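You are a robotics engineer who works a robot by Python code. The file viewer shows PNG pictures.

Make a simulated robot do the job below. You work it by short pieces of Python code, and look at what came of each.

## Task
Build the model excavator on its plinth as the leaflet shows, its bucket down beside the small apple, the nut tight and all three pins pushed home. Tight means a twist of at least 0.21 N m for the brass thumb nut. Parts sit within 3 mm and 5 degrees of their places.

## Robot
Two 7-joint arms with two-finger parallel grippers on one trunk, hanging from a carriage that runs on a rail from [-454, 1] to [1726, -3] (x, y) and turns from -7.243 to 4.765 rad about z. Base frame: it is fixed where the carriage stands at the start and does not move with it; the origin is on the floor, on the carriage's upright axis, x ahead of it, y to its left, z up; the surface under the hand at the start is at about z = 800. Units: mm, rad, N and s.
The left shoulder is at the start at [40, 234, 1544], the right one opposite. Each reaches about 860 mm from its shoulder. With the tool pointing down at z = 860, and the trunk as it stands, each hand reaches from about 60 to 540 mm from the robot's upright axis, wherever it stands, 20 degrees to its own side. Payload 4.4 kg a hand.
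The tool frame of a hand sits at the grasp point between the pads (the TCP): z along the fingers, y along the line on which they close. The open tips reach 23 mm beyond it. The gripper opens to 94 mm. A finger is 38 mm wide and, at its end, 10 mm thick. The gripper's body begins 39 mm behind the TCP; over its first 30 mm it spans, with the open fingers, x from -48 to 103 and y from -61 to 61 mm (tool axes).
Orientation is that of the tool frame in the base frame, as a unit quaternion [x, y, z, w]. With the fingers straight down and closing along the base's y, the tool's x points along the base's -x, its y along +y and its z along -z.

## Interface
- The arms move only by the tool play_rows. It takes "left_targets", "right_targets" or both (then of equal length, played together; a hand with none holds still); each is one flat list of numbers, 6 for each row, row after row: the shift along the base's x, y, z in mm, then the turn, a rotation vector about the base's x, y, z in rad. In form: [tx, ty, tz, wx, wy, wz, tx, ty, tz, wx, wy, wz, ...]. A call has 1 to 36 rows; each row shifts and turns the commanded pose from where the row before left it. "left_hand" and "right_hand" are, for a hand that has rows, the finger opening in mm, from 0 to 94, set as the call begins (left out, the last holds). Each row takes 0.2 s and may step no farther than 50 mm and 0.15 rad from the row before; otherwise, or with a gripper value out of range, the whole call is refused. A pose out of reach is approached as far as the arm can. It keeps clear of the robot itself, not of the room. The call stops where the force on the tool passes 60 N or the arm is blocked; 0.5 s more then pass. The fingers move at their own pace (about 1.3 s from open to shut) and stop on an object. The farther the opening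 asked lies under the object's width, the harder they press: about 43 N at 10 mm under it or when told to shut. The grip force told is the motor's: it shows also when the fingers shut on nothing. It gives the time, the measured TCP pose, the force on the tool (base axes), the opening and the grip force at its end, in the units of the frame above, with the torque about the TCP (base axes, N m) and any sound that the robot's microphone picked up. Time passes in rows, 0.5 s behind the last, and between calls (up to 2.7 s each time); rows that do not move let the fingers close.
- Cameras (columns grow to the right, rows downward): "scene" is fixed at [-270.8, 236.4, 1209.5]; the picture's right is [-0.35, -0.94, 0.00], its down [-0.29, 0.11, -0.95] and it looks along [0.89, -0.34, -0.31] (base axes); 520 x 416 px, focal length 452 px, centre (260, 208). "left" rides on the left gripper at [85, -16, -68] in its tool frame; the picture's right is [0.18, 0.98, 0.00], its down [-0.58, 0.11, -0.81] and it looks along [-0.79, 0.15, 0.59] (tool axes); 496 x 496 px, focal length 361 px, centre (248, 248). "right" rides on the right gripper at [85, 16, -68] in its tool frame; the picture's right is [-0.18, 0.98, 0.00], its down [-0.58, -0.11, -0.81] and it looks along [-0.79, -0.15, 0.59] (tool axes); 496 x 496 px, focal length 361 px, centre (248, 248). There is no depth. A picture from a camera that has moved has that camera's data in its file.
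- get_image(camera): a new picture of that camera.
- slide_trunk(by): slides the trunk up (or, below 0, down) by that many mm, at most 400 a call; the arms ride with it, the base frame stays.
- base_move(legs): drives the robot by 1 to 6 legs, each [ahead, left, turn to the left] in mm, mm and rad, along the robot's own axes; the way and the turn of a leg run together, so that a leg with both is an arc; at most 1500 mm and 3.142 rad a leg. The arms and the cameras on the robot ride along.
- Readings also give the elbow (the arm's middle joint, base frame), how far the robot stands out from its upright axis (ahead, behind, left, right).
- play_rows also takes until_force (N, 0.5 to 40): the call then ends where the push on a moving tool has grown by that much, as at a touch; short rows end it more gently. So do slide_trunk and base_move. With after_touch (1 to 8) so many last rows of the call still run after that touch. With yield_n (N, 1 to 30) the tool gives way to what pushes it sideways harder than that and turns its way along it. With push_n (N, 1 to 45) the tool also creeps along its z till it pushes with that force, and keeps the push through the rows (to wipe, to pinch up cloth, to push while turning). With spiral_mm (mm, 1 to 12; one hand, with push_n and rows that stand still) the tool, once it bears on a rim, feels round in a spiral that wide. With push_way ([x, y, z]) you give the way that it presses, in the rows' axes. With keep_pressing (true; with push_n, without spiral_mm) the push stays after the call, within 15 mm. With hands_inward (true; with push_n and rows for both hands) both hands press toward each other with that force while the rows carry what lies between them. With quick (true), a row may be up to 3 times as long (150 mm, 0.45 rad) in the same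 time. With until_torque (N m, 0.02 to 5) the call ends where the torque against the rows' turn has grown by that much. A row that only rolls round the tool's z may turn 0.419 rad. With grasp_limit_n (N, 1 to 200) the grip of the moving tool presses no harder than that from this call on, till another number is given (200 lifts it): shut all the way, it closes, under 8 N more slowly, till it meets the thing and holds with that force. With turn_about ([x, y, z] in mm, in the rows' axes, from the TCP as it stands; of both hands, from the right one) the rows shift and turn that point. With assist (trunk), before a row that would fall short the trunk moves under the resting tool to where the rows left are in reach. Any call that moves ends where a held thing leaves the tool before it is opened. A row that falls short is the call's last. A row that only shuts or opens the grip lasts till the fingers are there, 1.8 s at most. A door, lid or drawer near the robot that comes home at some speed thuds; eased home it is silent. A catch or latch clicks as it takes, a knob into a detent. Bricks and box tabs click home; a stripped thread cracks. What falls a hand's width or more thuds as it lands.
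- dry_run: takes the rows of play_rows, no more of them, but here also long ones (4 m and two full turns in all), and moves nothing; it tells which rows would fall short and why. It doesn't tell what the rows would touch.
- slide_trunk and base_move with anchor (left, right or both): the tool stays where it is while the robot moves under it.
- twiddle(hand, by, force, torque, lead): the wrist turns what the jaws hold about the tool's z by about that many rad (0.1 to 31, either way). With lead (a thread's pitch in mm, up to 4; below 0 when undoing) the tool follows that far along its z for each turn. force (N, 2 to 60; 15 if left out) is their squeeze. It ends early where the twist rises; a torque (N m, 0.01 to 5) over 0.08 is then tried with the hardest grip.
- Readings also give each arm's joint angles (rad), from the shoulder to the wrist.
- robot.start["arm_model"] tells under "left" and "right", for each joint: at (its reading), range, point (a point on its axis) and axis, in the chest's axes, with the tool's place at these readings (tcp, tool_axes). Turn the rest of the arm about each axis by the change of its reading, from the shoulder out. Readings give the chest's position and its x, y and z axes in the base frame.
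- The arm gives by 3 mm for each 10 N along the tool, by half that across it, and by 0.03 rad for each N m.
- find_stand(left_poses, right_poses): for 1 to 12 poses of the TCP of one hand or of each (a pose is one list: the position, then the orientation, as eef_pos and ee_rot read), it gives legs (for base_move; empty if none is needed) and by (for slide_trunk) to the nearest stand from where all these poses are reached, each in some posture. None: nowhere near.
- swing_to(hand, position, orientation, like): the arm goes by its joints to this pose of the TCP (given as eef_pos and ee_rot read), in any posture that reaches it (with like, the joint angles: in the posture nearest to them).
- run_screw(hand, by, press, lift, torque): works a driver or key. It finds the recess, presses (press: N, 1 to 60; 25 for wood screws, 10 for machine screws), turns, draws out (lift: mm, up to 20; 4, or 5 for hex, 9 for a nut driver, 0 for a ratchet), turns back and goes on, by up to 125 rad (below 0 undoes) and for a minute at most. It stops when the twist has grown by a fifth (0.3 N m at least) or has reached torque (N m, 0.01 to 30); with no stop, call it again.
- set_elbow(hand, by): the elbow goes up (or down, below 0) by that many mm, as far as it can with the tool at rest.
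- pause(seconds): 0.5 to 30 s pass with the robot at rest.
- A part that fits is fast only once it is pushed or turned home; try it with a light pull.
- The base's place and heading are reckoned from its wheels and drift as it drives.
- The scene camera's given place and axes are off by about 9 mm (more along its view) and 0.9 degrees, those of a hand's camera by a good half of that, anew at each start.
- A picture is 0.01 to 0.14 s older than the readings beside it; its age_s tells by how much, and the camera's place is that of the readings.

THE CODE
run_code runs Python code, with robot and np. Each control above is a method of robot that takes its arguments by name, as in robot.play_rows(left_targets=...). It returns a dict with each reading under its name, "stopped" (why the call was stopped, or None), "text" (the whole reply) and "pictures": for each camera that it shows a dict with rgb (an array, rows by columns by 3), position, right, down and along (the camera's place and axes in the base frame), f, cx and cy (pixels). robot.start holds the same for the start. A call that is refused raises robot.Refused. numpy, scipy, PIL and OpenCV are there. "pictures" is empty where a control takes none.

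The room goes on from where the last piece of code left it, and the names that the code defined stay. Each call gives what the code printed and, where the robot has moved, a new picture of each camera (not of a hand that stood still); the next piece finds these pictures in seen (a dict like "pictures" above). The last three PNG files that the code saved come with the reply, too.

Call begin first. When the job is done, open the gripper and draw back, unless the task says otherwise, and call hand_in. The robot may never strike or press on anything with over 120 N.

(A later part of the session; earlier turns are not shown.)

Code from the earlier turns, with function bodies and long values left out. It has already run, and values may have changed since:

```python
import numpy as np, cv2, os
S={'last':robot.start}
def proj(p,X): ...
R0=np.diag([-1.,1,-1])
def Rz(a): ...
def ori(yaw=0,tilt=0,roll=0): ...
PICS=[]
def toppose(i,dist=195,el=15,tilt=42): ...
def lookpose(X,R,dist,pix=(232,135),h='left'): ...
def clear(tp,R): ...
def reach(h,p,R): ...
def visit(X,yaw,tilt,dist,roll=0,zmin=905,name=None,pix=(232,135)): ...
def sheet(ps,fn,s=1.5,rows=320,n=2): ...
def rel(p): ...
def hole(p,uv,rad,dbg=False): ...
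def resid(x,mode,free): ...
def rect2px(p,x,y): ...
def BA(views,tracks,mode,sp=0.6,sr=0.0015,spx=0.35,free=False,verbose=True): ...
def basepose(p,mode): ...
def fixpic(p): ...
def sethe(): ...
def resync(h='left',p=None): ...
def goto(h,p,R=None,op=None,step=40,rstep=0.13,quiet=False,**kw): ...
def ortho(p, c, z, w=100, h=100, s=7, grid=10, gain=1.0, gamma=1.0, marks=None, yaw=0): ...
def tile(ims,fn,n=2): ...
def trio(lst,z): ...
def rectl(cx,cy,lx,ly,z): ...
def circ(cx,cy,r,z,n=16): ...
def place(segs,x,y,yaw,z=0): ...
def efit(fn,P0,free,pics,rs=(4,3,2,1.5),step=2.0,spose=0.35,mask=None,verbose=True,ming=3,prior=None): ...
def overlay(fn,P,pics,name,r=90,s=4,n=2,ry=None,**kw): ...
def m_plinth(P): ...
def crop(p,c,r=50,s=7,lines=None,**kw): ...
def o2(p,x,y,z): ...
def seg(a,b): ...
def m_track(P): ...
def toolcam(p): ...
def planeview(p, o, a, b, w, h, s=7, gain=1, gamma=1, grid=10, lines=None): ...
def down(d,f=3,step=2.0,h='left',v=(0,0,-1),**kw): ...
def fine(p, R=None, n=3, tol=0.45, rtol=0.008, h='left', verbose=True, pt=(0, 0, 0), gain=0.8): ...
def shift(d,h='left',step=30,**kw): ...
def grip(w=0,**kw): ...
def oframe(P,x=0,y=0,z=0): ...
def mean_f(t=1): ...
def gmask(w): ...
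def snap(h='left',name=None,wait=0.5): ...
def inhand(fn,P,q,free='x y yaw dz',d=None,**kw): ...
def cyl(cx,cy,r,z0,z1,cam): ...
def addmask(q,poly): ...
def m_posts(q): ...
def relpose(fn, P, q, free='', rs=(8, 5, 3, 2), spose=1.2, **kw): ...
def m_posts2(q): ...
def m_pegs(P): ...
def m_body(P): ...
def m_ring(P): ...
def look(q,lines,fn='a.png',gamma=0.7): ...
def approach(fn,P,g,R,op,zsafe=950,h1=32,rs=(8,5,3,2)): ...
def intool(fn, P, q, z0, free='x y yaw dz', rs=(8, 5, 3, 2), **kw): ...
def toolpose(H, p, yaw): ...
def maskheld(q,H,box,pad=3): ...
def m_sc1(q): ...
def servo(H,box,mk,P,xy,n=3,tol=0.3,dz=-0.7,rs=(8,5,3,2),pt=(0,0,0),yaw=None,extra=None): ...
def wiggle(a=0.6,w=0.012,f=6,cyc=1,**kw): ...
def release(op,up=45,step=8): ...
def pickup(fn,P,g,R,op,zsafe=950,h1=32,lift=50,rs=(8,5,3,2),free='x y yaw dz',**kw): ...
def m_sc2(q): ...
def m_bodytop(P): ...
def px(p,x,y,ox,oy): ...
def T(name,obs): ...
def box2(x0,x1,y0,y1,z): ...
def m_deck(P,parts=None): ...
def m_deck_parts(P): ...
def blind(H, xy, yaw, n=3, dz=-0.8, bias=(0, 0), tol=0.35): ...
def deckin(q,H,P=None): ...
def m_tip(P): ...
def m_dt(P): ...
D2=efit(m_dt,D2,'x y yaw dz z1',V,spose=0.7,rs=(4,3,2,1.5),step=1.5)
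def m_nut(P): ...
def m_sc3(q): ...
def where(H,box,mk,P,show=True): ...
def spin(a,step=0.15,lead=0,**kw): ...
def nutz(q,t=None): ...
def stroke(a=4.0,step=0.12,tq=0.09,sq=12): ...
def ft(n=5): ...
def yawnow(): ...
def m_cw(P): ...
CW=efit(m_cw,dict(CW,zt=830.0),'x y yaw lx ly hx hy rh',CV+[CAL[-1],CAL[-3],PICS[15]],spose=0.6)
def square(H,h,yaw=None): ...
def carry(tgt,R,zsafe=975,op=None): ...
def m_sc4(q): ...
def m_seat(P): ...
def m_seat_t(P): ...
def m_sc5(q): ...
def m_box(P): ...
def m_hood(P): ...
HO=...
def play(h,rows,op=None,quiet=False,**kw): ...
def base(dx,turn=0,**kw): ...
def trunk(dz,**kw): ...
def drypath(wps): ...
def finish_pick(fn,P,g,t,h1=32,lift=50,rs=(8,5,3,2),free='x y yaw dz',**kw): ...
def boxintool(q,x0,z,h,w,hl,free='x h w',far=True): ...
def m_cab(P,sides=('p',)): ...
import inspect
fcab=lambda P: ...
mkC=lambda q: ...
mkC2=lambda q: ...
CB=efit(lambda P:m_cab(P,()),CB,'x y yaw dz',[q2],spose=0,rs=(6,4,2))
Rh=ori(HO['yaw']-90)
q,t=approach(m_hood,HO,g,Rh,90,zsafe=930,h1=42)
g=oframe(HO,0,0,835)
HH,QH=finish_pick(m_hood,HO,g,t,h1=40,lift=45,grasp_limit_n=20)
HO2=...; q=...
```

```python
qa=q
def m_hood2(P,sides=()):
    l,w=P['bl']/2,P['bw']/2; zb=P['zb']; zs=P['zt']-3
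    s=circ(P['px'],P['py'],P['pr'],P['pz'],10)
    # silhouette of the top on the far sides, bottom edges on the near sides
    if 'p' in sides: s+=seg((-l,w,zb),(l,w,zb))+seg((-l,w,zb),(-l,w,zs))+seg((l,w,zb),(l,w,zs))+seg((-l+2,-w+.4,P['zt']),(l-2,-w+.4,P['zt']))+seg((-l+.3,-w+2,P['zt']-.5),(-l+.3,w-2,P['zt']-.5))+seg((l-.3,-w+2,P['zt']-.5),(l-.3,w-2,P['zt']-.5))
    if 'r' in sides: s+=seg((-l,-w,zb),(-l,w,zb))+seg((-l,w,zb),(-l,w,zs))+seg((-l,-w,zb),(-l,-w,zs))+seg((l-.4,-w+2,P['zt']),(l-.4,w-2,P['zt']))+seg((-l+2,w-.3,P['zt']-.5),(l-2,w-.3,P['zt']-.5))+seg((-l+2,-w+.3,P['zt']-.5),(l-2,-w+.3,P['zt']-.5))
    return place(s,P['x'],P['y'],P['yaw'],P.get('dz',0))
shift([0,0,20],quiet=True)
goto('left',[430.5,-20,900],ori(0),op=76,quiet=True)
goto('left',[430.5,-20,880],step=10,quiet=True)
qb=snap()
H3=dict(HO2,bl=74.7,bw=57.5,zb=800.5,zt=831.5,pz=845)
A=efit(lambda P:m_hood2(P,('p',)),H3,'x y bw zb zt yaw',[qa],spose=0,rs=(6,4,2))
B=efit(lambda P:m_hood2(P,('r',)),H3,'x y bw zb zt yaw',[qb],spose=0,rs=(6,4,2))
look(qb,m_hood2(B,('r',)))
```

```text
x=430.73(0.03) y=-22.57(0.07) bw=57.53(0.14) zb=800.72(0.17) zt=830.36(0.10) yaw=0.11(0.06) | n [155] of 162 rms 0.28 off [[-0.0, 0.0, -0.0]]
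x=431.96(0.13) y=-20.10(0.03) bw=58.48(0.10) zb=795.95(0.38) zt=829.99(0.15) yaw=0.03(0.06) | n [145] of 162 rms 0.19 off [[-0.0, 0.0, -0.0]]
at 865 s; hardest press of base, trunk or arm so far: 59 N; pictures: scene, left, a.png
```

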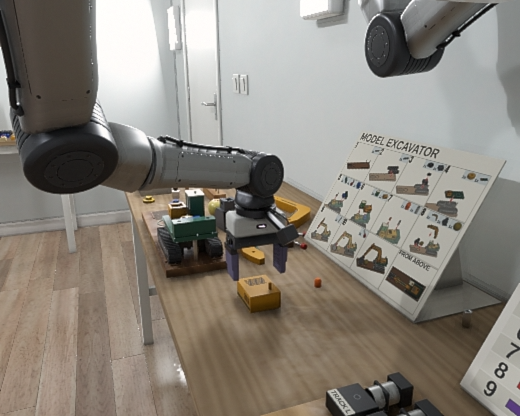

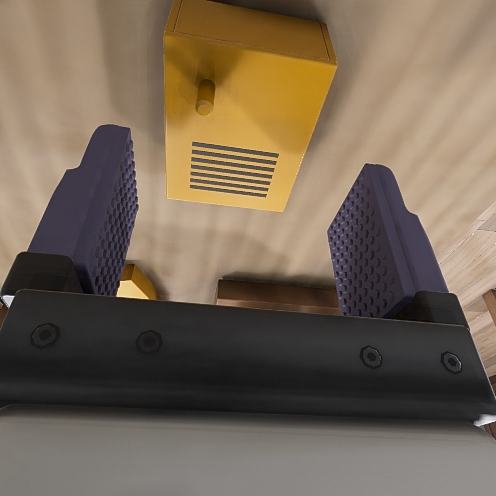

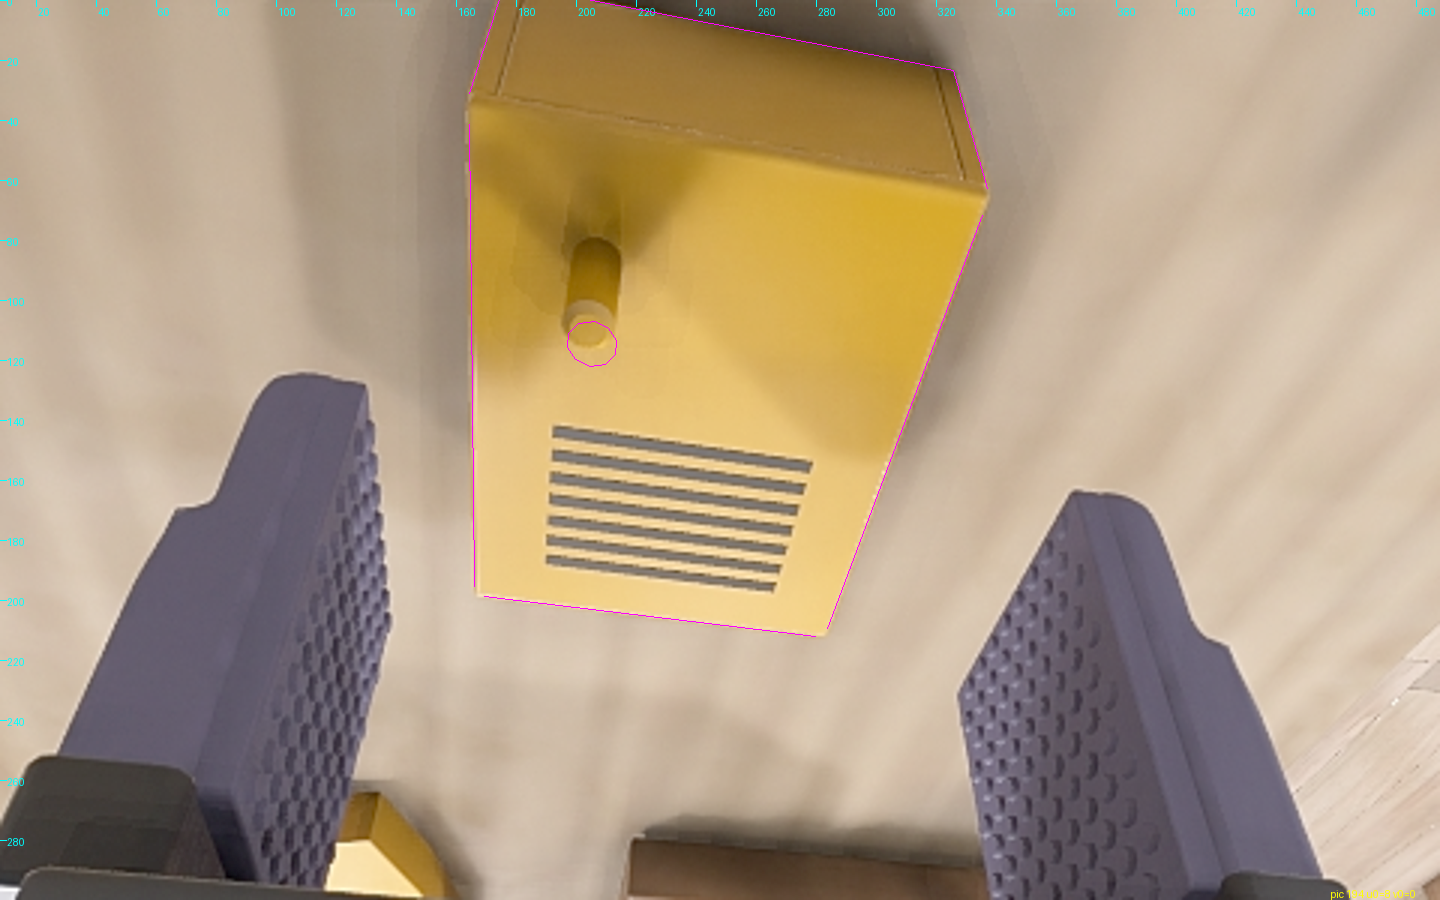

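```python
goto('left',[430.8,-20.3,845],step=8,quiet=True,until_force=4)
r=goto('left',[430.8,-20.3,835],step=2,quiet=True,until_force=4)
grip(0,grasp_limit_n=25); q1=snap(); print(q1['TP'])
shift([0,0,50],step=15,quiet=True); mean_f(); q=snap()
bw=S['last']['left_opening'] if 'left_opening' in S['last'] else q['w']; print(q['w'])
P0=dict(H3,x=q['TP'][0],y=q['TP'][1],yaw=0,dz=q['TP'][2]-q1['TP'][2],zb=800,zt=830.4,bw=q['w']+0.1,pz=843)
C=efit(lambda P:m_hood2(P,('r',)),P0,'x y yaw dz zt px py pz',[q],spose=0,rs=(8,5,3,2),prior={'px':(-21.5,0.5)})
HH=(q['TR'].T@(oframe(C,0,0,800+C['dz'])-q['TP']),q['TR'].T@Rz(C['yaw'])); print(HH[0],R0@HH[1], 'grasp height',q1['TP'][2]-800)
look(q,m_hood2(C,('r',)))
```

```text
left p [430.7 -19.1 835.2] yaw -0.3 z [ 0.004 -0.002 -1.   ] F [0.0, 0.1, -0.4] T [0.02, -0.01, -0.02] w 57.6 gf 23.4 | stop: None 
[430.093 -18.545 834.978]
meanF [0.08, 0.12, -0.16] T [0.0, 0.01, 0.01] w 57.6 gf 22.6
57.6
x=432.77(0.05) y=-18.17(0.04) yaw=-0.45(0.07) dz=47.80(0.11) zt=831.89(0.10) px=-21.80(0.49) py=-13.88(0.10) pz=844.66(0.47) | n [100] of 160 rms 0.27 off [[-0.0, 0.0, -0.0]]
[-1.543  0.2   36.171] [[ 1.     0.001  0.004]
 [-0.001  1.    -0.001]
 [-0.004  0.001  1.   ]] grasp height 34.977894054783405
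at 872 s; hardest press of base, trunk or arm so far: 59 N; pictures: scene, left, a.png
```

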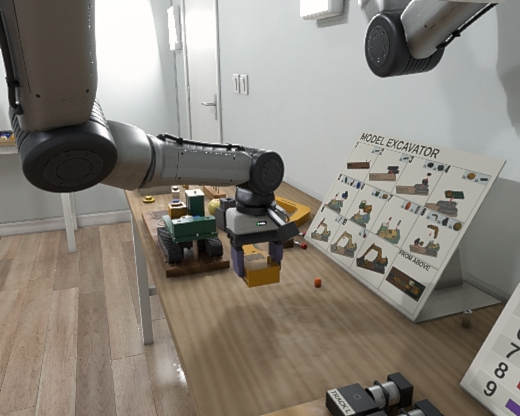

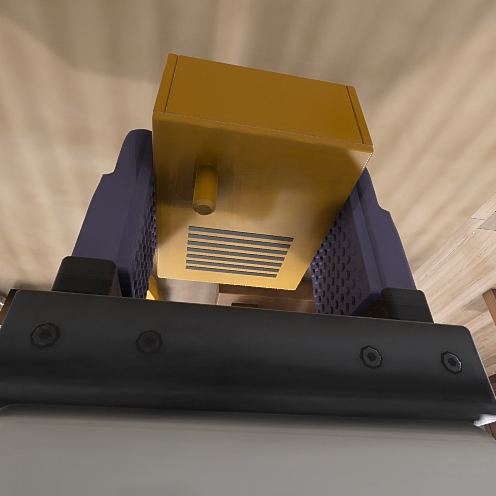

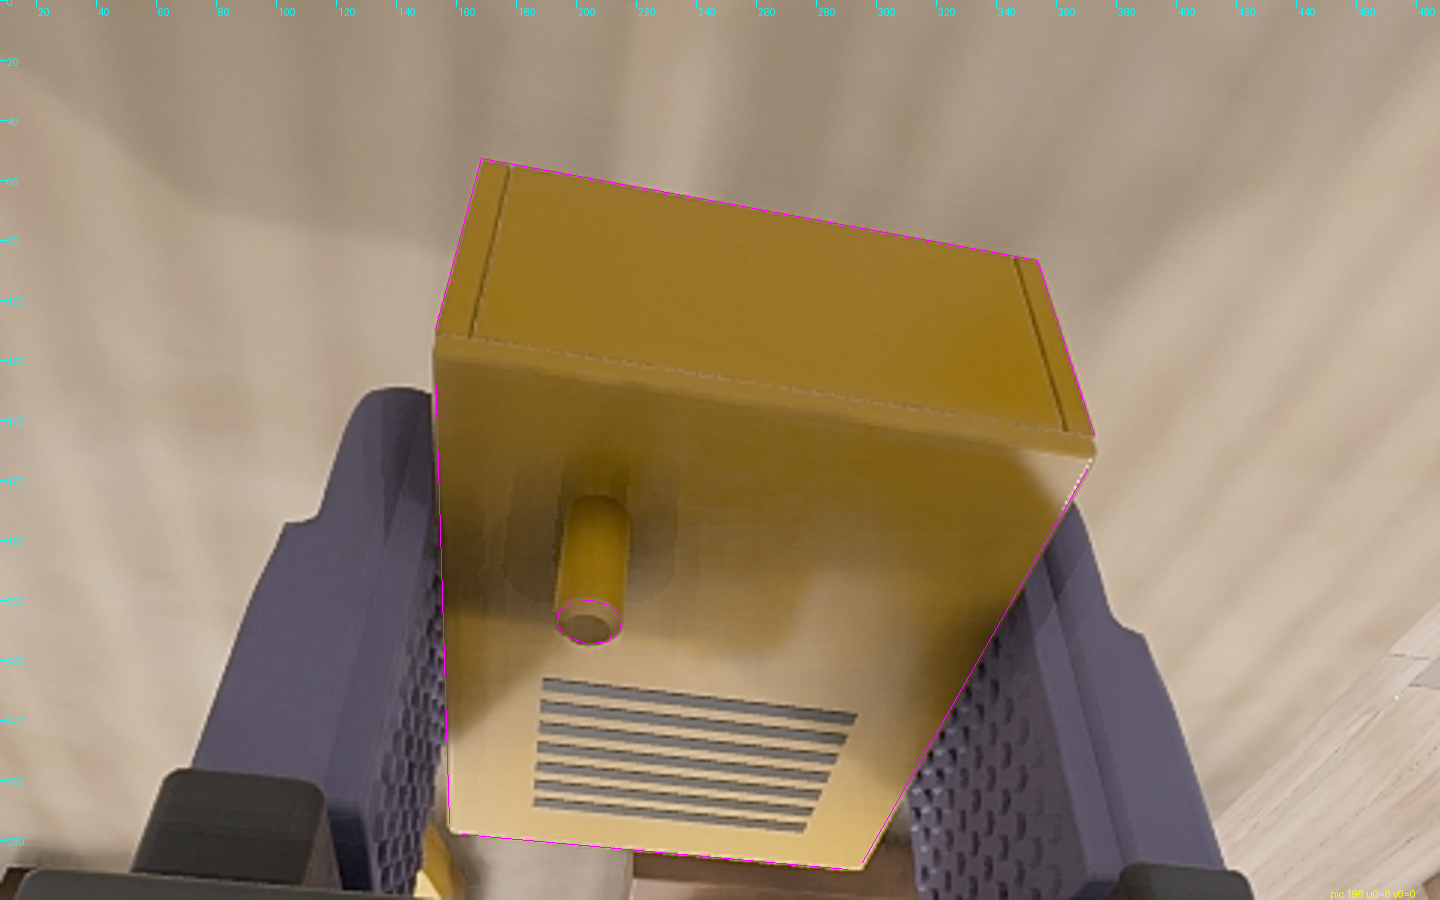

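```python
HH2=(np.array([-1.5,0.1,36.0]),R0.T@Rz(0))
goto('left',[440,20,1010],step=30,quiet=True)
base(190)
hxy=oframe(D2,-18.1,0,0)
tp,Rt=toolpose(HH2,[hxy[0],hxy[1],948],D2['yaw'])
carry(tp,Rt,zsafe=1010)
q=snap(); bxH=((-37.5,37.5),(-29,29),(0,32))
look(q,m_deck(D2,['out','sock','frame'])+m_cab(CB,()))
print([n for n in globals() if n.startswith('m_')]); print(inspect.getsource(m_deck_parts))
```

```text
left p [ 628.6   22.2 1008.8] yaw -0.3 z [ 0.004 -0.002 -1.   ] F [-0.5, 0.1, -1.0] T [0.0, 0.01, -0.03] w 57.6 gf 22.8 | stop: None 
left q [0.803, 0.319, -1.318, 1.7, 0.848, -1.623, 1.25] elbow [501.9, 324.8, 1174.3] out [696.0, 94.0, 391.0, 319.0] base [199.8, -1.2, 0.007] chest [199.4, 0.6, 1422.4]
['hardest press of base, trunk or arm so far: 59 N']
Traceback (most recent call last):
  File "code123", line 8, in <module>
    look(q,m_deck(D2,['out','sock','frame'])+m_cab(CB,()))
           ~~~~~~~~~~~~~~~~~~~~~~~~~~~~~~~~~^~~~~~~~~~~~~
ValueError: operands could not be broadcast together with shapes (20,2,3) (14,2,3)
at 879 s; hardest press of base, trunk or arm so far: 59 N; pictures: scene, right, left
```

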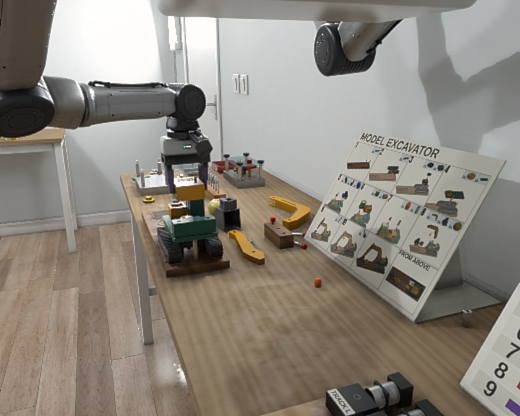

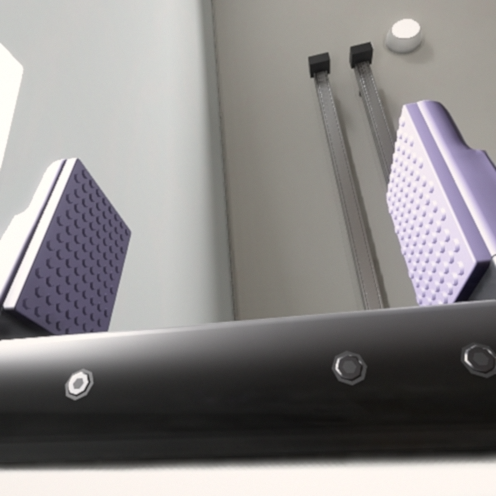

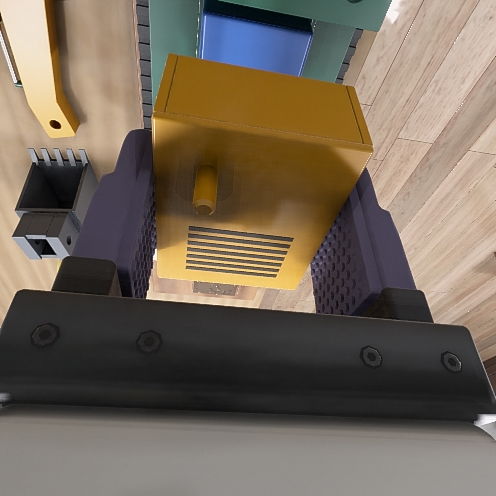

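```python
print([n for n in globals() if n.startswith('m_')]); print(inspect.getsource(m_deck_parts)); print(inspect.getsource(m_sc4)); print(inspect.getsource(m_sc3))
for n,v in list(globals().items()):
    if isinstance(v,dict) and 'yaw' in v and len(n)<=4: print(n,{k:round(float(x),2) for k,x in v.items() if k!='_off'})
look(q,m_deck(D2,['out','sock','frame']))
```

```text
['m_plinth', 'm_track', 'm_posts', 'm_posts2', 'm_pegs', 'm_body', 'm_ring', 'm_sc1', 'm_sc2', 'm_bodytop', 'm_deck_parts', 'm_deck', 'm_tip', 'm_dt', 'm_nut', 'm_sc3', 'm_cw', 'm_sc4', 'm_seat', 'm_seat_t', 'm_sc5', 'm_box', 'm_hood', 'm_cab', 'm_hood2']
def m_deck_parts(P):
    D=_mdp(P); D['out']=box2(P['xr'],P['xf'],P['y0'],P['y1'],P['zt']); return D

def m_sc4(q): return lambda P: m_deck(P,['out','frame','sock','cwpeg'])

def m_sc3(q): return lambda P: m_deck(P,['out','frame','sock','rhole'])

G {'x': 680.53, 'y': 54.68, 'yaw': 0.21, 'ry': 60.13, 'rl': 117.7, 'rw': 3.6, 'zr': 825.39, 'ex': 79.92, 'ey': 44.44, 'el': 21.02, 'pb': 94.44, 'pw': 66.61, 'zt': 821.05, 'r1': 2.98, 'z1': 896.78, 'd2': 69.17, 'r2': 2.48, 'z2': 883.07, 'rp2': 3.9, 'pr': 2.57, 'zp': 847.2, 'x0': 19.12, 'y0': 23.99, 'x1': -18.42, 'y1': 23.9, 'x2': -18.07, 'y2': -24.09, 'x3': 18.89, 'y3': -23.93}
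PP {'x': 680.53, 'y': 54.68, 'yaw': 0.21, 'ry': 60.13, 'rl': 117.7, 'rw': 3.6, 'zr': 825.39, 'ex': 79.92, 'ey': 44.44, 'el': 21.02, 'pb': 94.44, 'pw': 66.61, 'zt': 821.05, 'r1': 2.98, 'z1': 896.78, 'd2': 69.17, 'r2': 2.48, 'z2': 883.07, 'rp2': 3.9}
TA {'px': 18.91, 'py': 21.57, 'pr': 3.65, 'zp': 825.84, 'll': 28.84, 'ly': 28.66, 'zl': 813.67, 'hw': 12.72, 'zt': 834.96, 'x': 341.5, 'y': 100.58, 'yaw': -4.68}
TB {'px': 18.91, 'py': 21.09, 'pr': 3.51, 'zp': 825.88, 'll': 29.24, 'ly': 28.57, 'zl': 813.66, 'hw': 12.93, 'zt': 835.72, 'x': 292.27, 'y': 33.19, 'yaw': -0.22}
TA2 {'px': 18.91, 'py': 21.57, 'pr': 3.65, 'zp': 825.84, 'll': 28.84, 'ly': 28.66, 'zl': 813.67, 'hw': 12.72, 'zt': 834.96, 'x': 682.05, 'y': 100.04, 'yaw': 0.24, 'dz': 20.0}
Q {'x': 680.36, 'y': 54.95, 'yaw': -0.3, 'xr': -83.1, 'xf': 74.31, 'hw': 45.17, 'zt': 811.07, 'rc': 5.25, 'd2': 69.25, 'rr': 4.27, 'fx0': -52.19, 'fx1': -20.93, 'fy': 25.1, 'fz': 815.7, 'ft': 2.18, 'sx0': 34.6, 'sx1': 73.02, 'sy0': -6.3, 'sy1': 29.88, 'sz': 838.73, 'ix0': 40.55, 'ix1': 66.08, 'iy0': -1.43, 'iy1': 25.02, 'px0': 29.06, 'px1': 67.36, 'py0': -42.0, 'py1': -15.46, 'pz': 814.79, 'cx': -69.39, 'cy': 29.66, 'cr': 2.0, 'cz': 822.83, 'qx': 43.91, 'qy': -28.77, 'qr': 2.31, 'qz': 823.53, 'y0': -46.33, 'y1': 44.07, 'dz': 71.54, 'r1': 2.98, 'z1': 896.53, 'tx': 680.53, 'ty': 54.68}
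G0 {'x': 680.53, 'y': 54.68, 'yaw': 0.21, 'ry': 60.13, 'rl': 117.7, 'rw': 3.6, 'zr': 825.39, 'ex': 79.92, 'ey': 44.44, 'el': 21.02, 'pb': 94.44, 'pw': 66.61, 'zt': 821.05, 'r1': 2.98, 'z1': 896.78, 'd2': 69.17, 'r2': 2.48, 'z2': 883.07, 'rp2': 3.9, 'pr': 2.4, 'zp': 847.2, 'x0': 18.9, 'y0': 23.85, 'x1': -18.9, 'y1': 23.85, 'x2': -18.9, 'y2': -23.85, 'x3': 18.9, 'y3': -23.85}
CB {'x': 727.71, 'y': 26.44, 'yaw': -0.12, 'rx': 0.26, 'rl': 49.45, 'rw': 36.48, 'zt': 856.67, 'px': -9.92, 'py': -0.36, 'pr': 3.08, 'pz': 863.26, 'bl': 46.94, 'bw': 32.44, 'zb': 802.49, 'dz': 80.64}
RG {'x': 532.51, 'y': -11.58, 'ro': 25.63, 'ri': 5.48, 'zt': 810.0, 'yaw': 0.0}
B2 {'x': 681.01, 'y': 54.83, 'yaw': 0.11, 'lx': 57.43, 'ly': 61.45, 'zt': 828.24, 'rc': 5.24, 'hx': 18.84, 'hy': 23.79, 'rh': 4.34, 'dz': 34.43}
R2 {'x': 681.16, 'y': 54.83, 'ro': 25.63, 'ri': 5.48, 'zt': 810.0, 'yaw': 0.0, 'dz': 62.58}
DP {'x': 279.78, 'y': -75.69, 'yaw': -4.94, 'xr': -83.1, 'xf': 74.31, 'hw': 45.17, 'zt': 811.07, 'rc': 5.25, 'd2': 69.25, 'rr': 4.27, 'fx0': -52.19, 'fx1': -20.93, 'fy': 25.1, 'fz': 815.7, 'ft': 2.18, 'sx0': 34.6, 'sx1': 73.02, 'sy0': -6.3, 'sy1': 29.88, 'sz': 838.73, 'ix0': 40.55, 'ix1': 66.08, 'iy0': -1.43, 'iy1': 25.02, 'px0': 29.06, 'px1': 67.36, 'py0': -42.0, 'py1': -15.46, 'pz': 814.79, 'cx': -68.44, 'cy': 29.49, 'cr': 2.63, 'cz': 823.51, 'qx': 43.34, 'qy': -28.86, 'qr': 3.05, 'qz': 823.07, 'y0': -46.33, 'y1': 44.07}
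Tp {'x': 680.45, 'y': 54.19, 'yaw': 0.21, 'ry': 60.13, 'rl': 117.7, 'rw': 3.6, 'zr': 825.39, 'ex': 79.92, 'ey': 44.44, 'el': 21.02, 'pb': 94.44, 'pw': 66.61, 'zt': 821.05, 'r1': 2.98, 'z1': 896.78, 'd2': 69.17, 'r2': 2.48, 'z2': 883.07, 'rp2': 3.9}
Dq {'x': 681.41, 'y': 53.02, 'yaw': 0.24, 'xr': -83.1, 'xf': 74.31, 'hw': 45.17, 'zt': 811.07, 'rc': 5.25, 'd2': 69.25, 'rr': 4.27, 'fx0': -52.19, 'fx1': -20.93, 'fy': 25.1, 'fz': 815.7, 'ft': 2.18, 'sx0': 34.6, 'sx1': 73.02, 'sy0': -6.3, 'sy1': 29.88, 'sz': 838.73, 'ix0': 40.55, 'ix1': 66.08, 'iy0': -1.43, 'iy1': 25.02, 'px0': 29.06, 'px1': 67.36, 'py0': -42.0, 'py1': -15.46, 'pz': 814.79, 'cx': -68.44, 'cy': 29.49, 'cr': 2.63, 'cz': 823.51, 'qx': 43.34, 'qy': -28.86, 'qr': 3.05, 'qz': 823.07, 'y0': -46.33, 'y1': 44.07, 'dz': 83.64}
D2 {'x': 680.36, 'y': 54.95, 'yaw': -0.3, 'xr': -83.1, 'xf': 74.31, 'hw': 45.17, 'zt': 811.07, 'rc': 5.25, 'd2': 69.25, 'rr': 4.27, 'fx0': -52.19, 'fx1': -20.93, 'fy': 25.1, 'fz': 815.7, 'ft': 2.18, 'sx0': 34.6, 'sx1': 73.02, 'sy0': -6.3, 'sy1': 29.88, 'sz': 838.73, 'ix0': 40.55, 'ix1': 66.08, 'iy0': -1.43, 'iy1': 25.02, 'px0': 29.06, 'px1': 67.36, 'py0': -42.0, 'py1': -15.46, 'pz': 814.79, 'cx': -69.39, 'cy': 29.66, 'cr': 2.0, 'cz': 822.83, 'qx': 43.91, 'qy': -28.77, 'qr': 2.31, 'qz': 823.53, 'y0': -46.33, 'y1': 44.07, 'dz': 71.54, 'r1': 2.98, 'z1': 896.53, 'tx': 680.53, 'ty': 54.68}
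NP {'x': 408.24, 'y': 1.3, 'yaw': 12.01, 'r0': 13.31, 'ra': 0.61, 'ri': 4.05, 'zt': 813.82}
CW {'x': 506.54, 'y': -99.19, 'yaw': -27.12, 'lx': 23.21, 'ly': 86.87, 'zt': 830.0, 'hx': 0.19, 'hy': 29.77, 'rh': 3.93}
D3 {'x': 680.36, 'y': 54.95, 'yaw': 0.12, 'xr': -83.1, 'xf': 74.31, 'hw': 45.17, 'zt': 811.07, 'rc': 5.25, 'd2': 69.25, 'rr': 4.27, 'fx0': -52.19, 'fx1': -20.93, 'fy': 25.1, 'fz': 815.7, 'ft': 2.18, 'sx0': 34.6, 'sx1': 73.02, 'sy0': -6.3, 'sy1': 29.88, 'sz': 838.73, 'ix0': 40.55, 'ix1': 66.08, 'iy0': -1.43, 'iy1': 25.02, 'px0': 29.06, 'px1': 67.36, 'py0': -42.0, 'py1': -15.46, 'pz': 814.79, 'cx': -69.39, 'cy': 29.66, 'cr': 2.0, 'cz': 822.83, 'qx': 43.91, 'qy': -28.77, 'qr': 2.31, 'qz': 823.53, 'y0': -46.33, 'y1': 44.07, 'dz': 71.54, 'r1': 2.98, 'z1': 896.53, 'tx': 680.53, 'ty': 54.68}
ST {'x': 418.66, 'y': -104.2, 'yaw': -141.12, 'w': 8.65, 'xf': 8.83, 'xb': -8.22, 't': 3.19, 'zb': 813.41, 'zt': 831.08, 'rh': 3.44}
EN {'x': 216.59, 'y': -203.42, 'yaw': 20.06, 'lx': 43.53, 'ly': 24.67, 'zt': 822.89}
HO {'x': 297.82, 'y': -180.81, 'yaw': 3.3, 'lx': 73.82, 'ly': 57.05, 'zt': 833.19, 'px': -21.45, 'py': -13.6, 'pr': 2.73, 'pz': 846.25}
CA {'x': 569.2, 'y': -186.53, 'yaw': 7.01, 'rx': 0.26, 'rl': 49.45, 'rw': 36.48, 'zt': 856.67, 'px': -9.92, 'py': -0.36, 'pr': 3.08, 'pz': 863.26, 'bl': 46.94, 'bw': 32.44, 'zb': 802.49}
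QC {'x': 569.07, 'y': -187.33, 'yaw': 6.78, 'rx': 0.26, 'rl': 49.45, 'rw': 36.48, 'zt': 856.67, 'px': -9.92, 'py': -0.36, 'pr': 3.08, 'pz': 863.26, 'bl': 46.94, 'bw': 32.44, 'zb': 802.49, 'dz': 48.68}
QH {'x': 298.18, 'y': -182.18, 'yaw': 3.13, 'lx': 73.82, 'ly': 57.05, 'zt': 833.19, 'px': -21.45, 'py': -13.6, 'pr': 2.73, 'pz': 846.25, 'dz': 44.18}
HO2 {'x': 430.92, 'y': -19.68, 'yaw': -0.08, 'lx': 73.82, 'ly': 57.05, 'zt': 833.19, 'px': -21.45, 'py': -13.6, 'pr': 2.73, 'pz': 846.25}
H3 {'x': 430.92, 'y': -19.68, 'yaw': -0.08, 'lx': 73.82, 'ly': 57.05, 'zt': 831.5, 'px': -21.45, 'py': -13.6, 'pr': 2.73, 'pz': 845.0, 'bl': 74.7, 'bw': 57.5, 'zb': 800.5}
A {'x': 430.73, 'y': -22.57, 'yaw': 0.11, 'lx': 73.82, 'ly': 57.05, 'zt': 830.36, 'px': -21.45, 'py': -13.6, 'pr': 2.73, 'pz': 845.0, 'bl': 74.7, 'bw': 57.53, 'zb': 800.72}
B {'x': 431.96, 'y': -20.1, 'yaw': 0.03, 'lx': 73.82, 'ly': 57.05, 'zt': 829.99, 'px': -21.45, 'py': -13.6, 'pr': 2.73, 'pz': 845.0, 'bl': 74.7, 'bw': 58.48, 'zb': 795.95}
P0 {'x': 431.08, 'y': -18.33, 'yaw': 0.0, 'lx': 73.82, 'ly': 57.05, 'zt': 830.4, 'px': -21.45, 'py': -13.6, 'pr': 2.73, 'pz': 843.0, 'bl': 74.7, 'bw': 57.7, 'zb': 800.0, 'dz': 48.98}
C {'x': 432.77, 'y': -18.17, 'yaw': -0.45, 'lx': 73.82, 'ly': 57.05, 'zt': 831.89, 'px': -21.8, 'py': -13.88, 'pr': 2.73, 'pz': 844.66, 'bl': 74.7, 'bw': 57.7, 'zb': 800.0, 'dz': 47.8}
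at 879 s; hardest press of base, trunk or arm so far: 59 N; pictures: a.png
```

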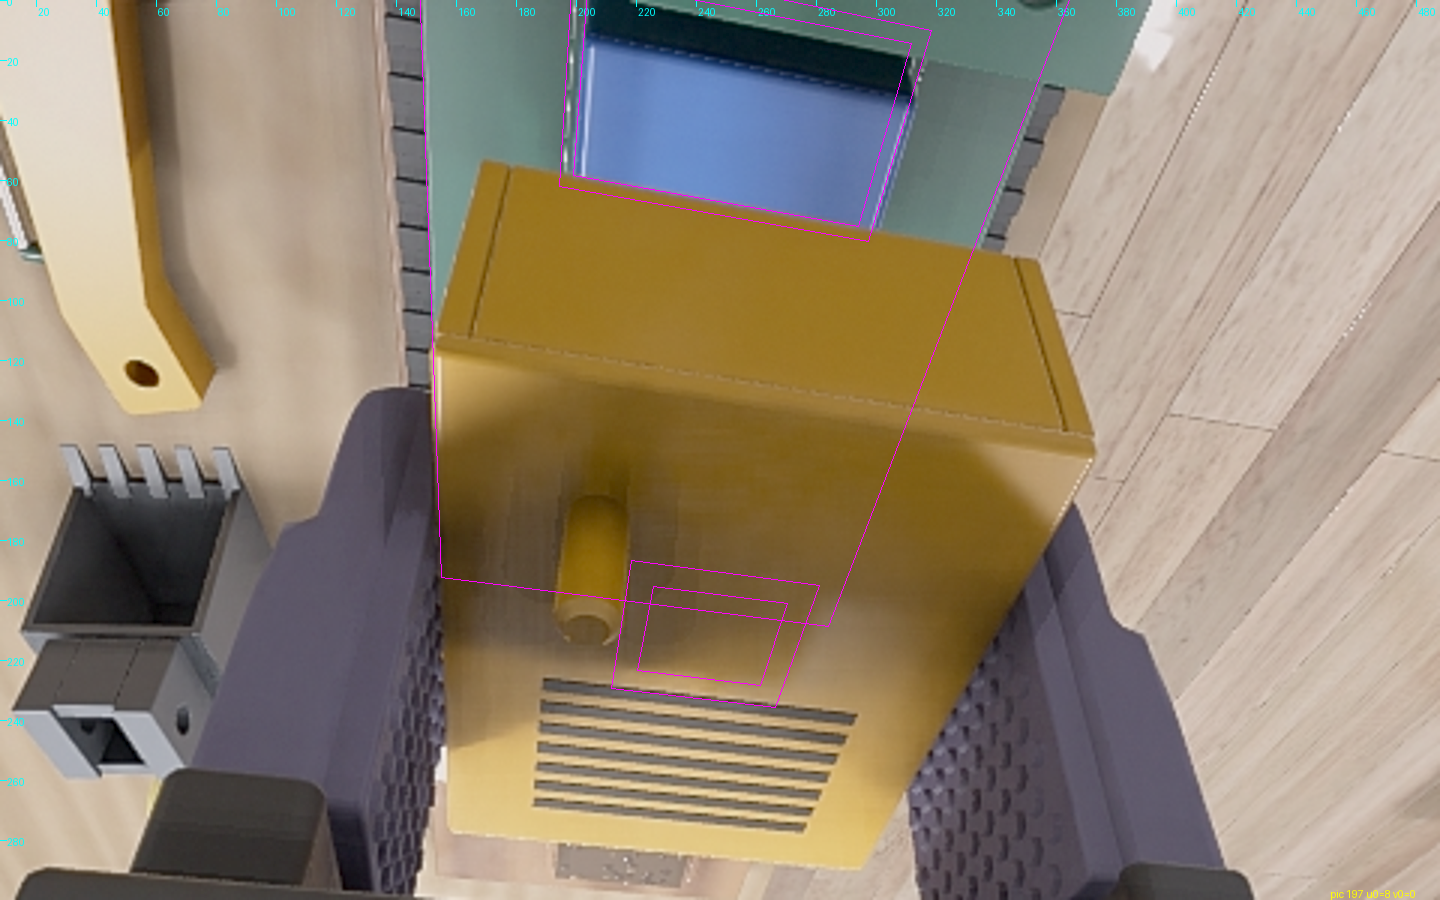

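```python
c=oframe(D2,-69,0,912)
cand=[]
for p in PICS[140:198]:
    if 'TP' not in p: continue
    uv=proj(p,np.array([oframe(D2,-58,40,912),oframe(D2,-58,-40,912),oframe(D2,40,10,910)]))
    d=np.linalg.norm(p['position']-c)
    if (uv>5).all() and (uv[:,0]<490).all() and (uv[:,1]<285).all() and d<300: cand.append(p); print(p['id'],p['TP'].round(0),uv.round(0).tolist(),round(p['w']))
sheet(cand[-6:],'a.png',s=1.0,n=3)
```

```text
172 [672.  44. 983.] [[129.0, 16.0], [130.0, 200.0], [341.0, 130.0]] 94
at 879 s; hardest press of base, trunk or arm so far: 59 N; pictures: a.png
```

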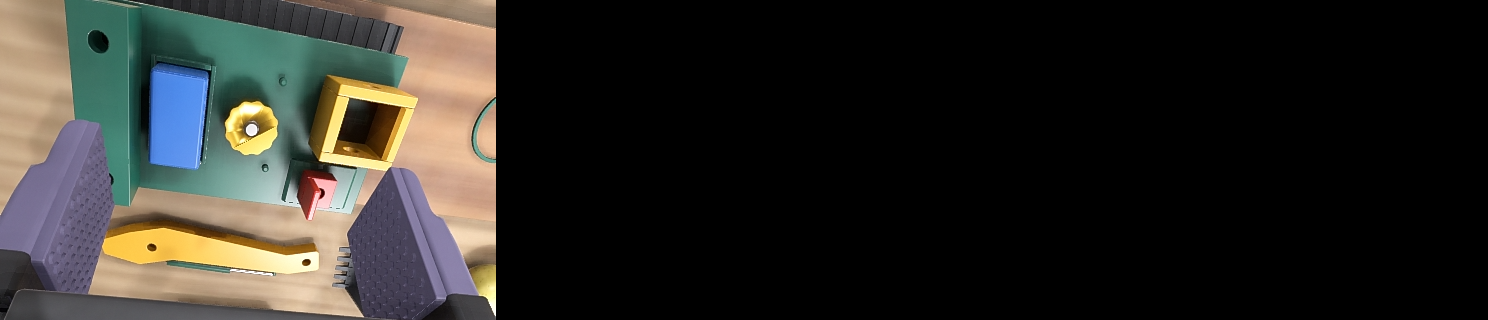

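```python
p=PICS[172]; assert p['id']==172
t,Q=relpose(lambda P:m_deck(P,['out','sock','pad','frame']),D2,p,step=1)
p2=dict(p); p2['position']=p['position']-Q['_off'][0]
cc=oframe(D2,-69.4,0)
CW2=efit(m_cw,dict(CW,x=cc[0],y=cc[1],yaw=-0.3,dz=82.6),'x y yaw dz',[p2],spose=0,rs=(5,3,2),step=1)
print(Rz(-D2['yaw'])@(oframe(CW2)-oframe(D2)))
look(p2,m_cw(CW2),'b.png')
def m_sc6(q):
    def f(P):
        s=seg((-58,P['y0'],P['zt']),(20,P['y0'],P['zt']))+seg((-50,P['y1'],P['zt']),(20,P['y1'],P['zt']))
        a=np.array(place(s,P['x'],P['y'],P['yaw'],P['dz']))
        return np.concatenate([a,np.array(m_cw(CW2))])
    return f
q,o=servo(HH2,bxH,m_sc6,D2,hxy,n=1,yaw=D2['yaw'],rs=(5,3,2))
```

```text
| n [856] of 1128 rms 0.39 off [[-1.6, 0.4, 0.9]]
x=612.62(0.07) y=54.45(0.06) yaw=-0.02(0.05) dz=82.42(0.28) | n [152] of 258 rms 0.30 off [[-0.0, -0.0, -0.0]]
[-67.737  -0.863   0.   ]
servo 0 obj [665.03  54.07 948.22] err [-2.76  0.97] yawerr 0.09 tilt [ 4. -2.] off [-1.5  0.5  1.4] F [-0.08, 0.12, -0.49]
servo 1 obj [662.3   55.12 947.06] err [-0.04 -0.07] yawerr 0.07 tilt [ 4. -2.] off [-1.8  0.7  0.4] F [-0.42, -0.17, -0.77]
at 881 s; hardest press of base, trunk or arm so far: 59 N; pictures: scene, b.png, a.png
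```

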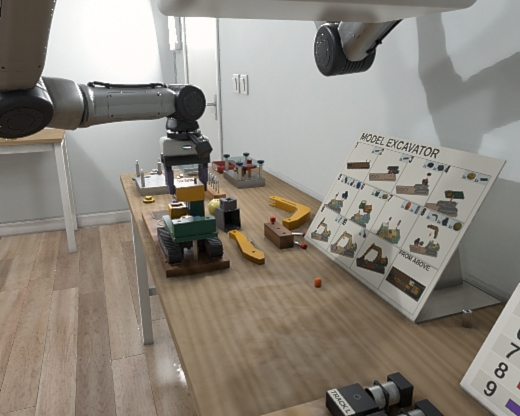

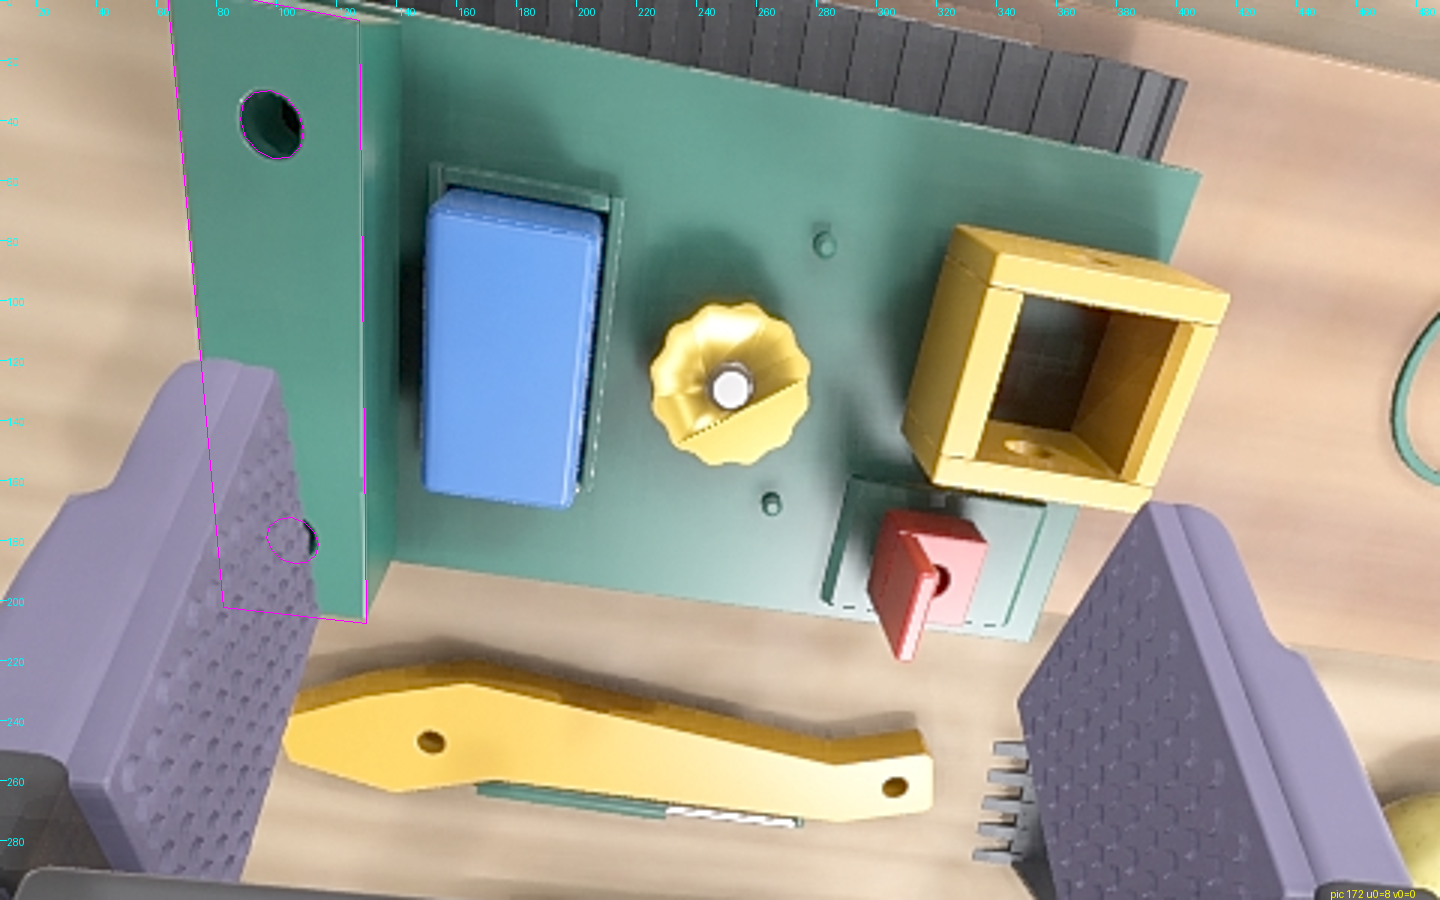

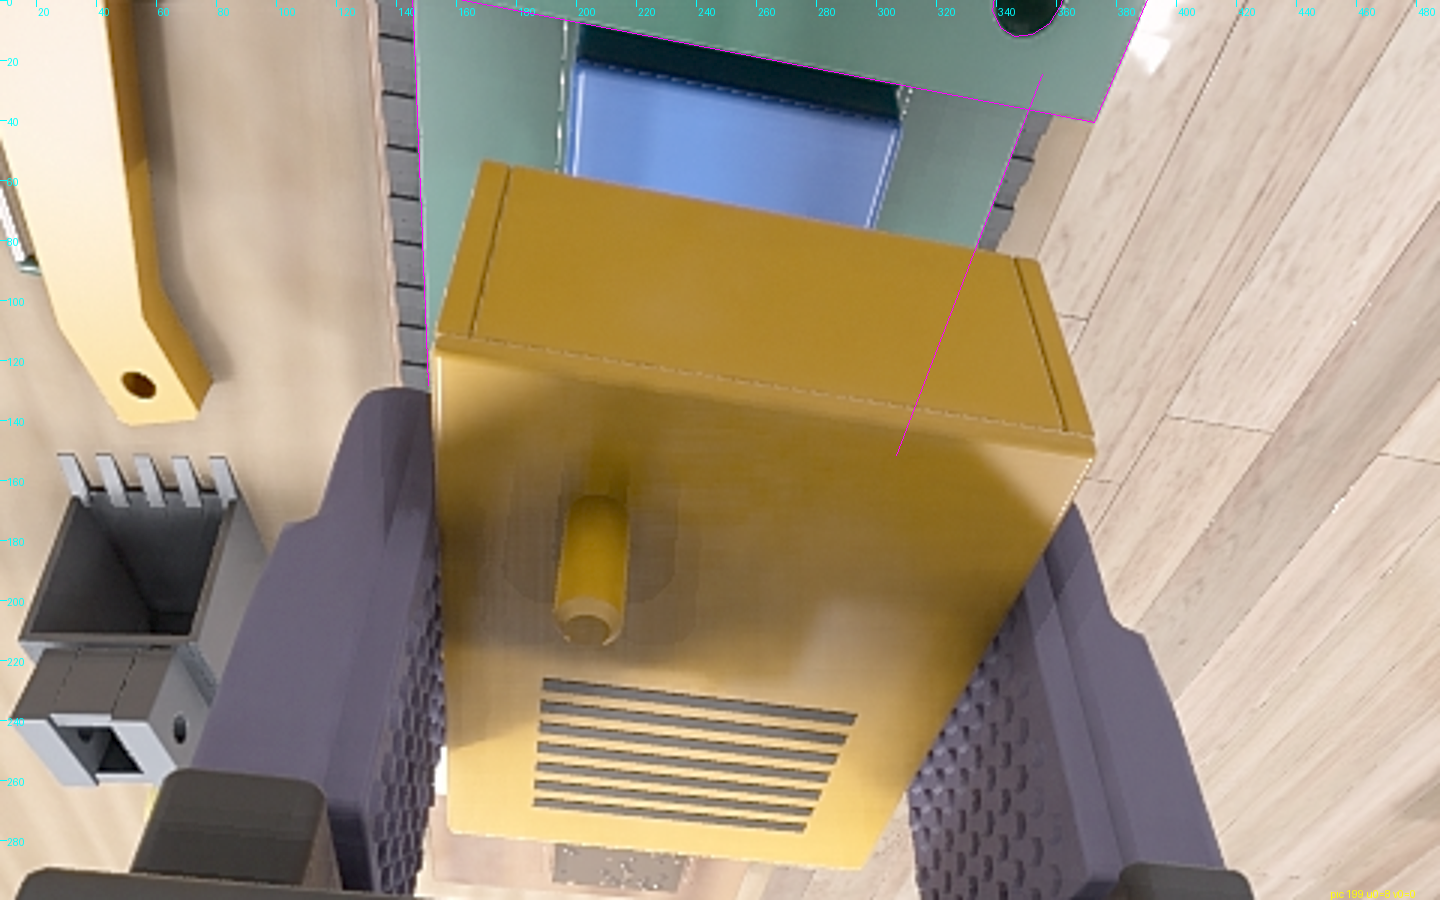

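```python
hxy1=oframe(D2,-17.0,0,0)
shift([1,0,-1],quiet=True)
r=down(29,3,step=2,quiet=True); print(r['stopped'])
q,o=servo(HH2,bxH,m_sc6,D2,hxy1,n=2,yaw=D2['yaw'],rs=(5,3,2))
```

```text
None
servo 0 obj [662.66  55.03 917.59] err [0.71 0.02] yawerr 0.19 tilt [ 4. -2.] off [-1.1  0.3 -0. ] F [0.0, -0.24, -0.5]
servo 1 obj [663.2   55.22 916.72] err [ 0.16 -0.18] yawerr 0.11 tilt [ 4. -2.] off [-1.8  0.3  0.4] F [0.01, -0.28, -0.01]
at 886 s; hardest press of base, trunk or arm so far: 59 N; pictures: scene, left, a.png
```

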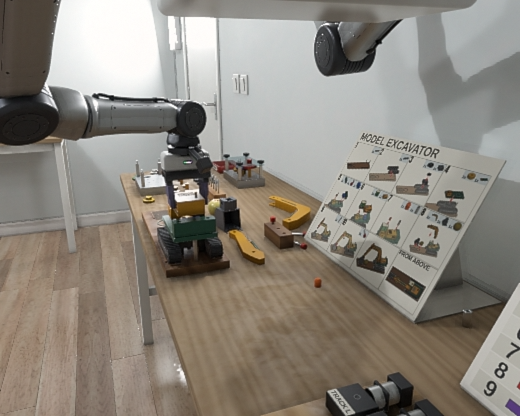

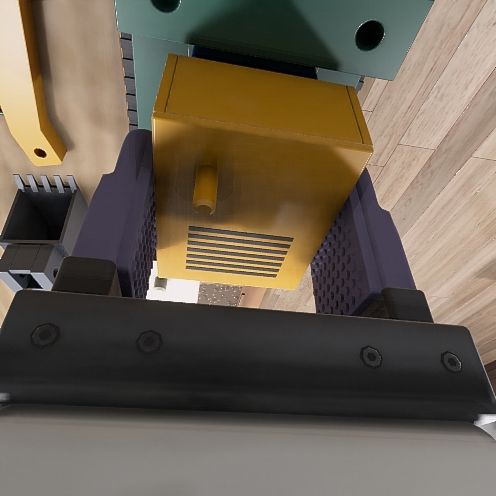

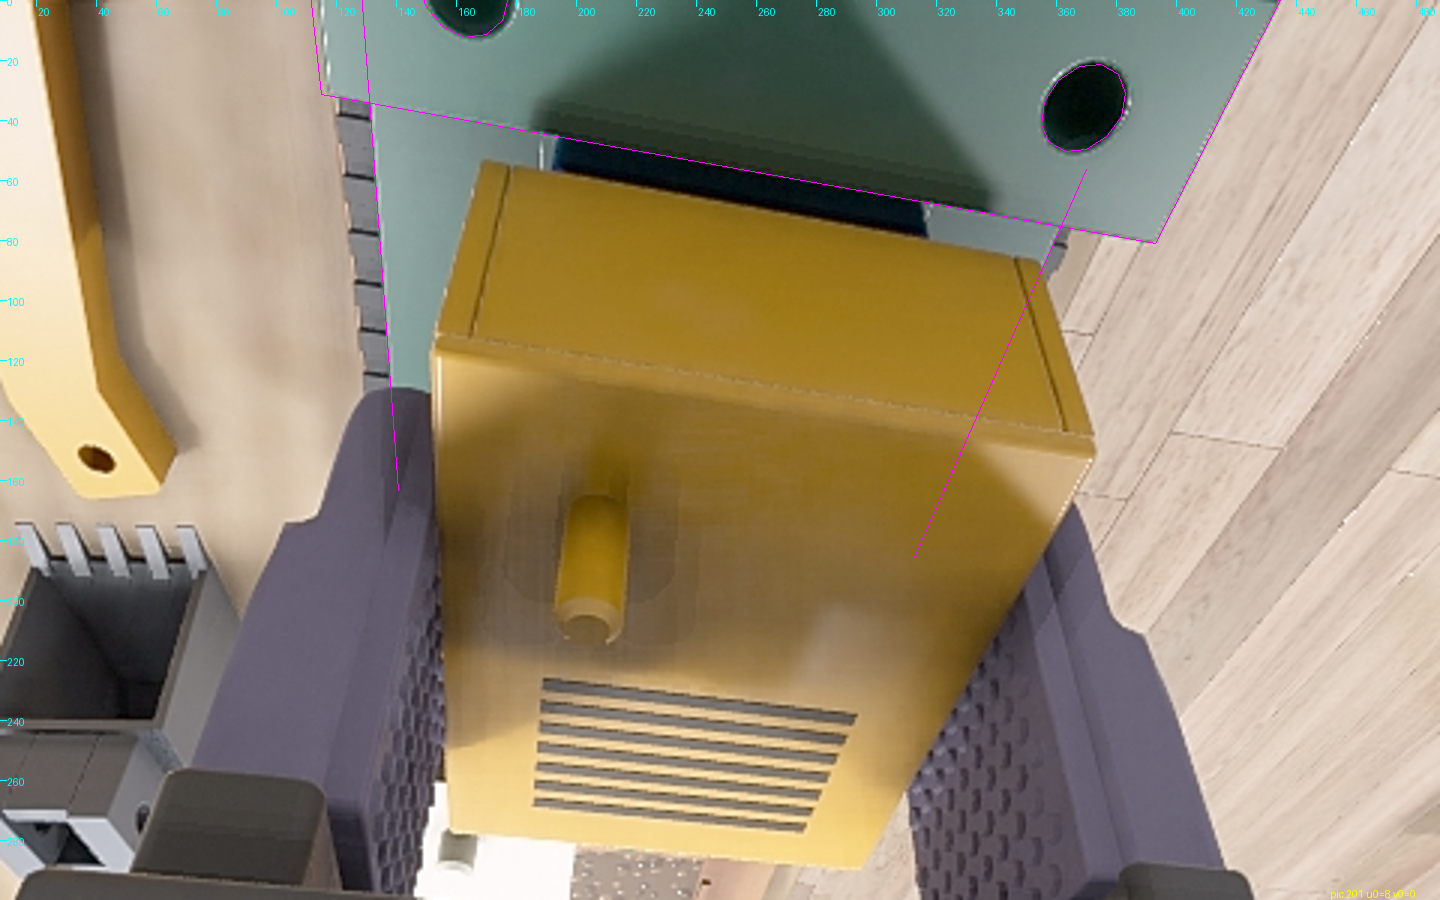

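```python
r=down(25,3,step=1.3,quiet=True); print(r['stopped'])
m_sc6b=lambda q:(lambda P:m_cw(CW2))
q,o=servo(HH2,bxH,m_sc6b,D2,hxy,n=2,yaw=D2['yaw'],rs=(5,3,2))
```

```text
None
servo 0 obj [662.56  56.06 892.6 ] err [-0.3  -1.01] yawerr 0.06 tilt [ 3. -2.] off [-1.   0.6  0. ] F [-0.04, -0.02, -0.49]
servo 1 obj [662.75  54.98 892.9 ] err [-0.48  0.07] yawerr 0.10 tilt [ 3. -2.] off [-1.   0.3 -1.1] F [0.11, 0.01, -0.08]
servo 2 obj [662.76  55.   892.93] err [-0.49  0.05] yawerr 0.10 tilt [ 3. -2.] off [-1.   0.3 -1.1] F [0.03, -0.32, -0.31]
at 893 s; hardest press of base, trunk or arm so far: 59 N; pictures: scene, left, a.png
```

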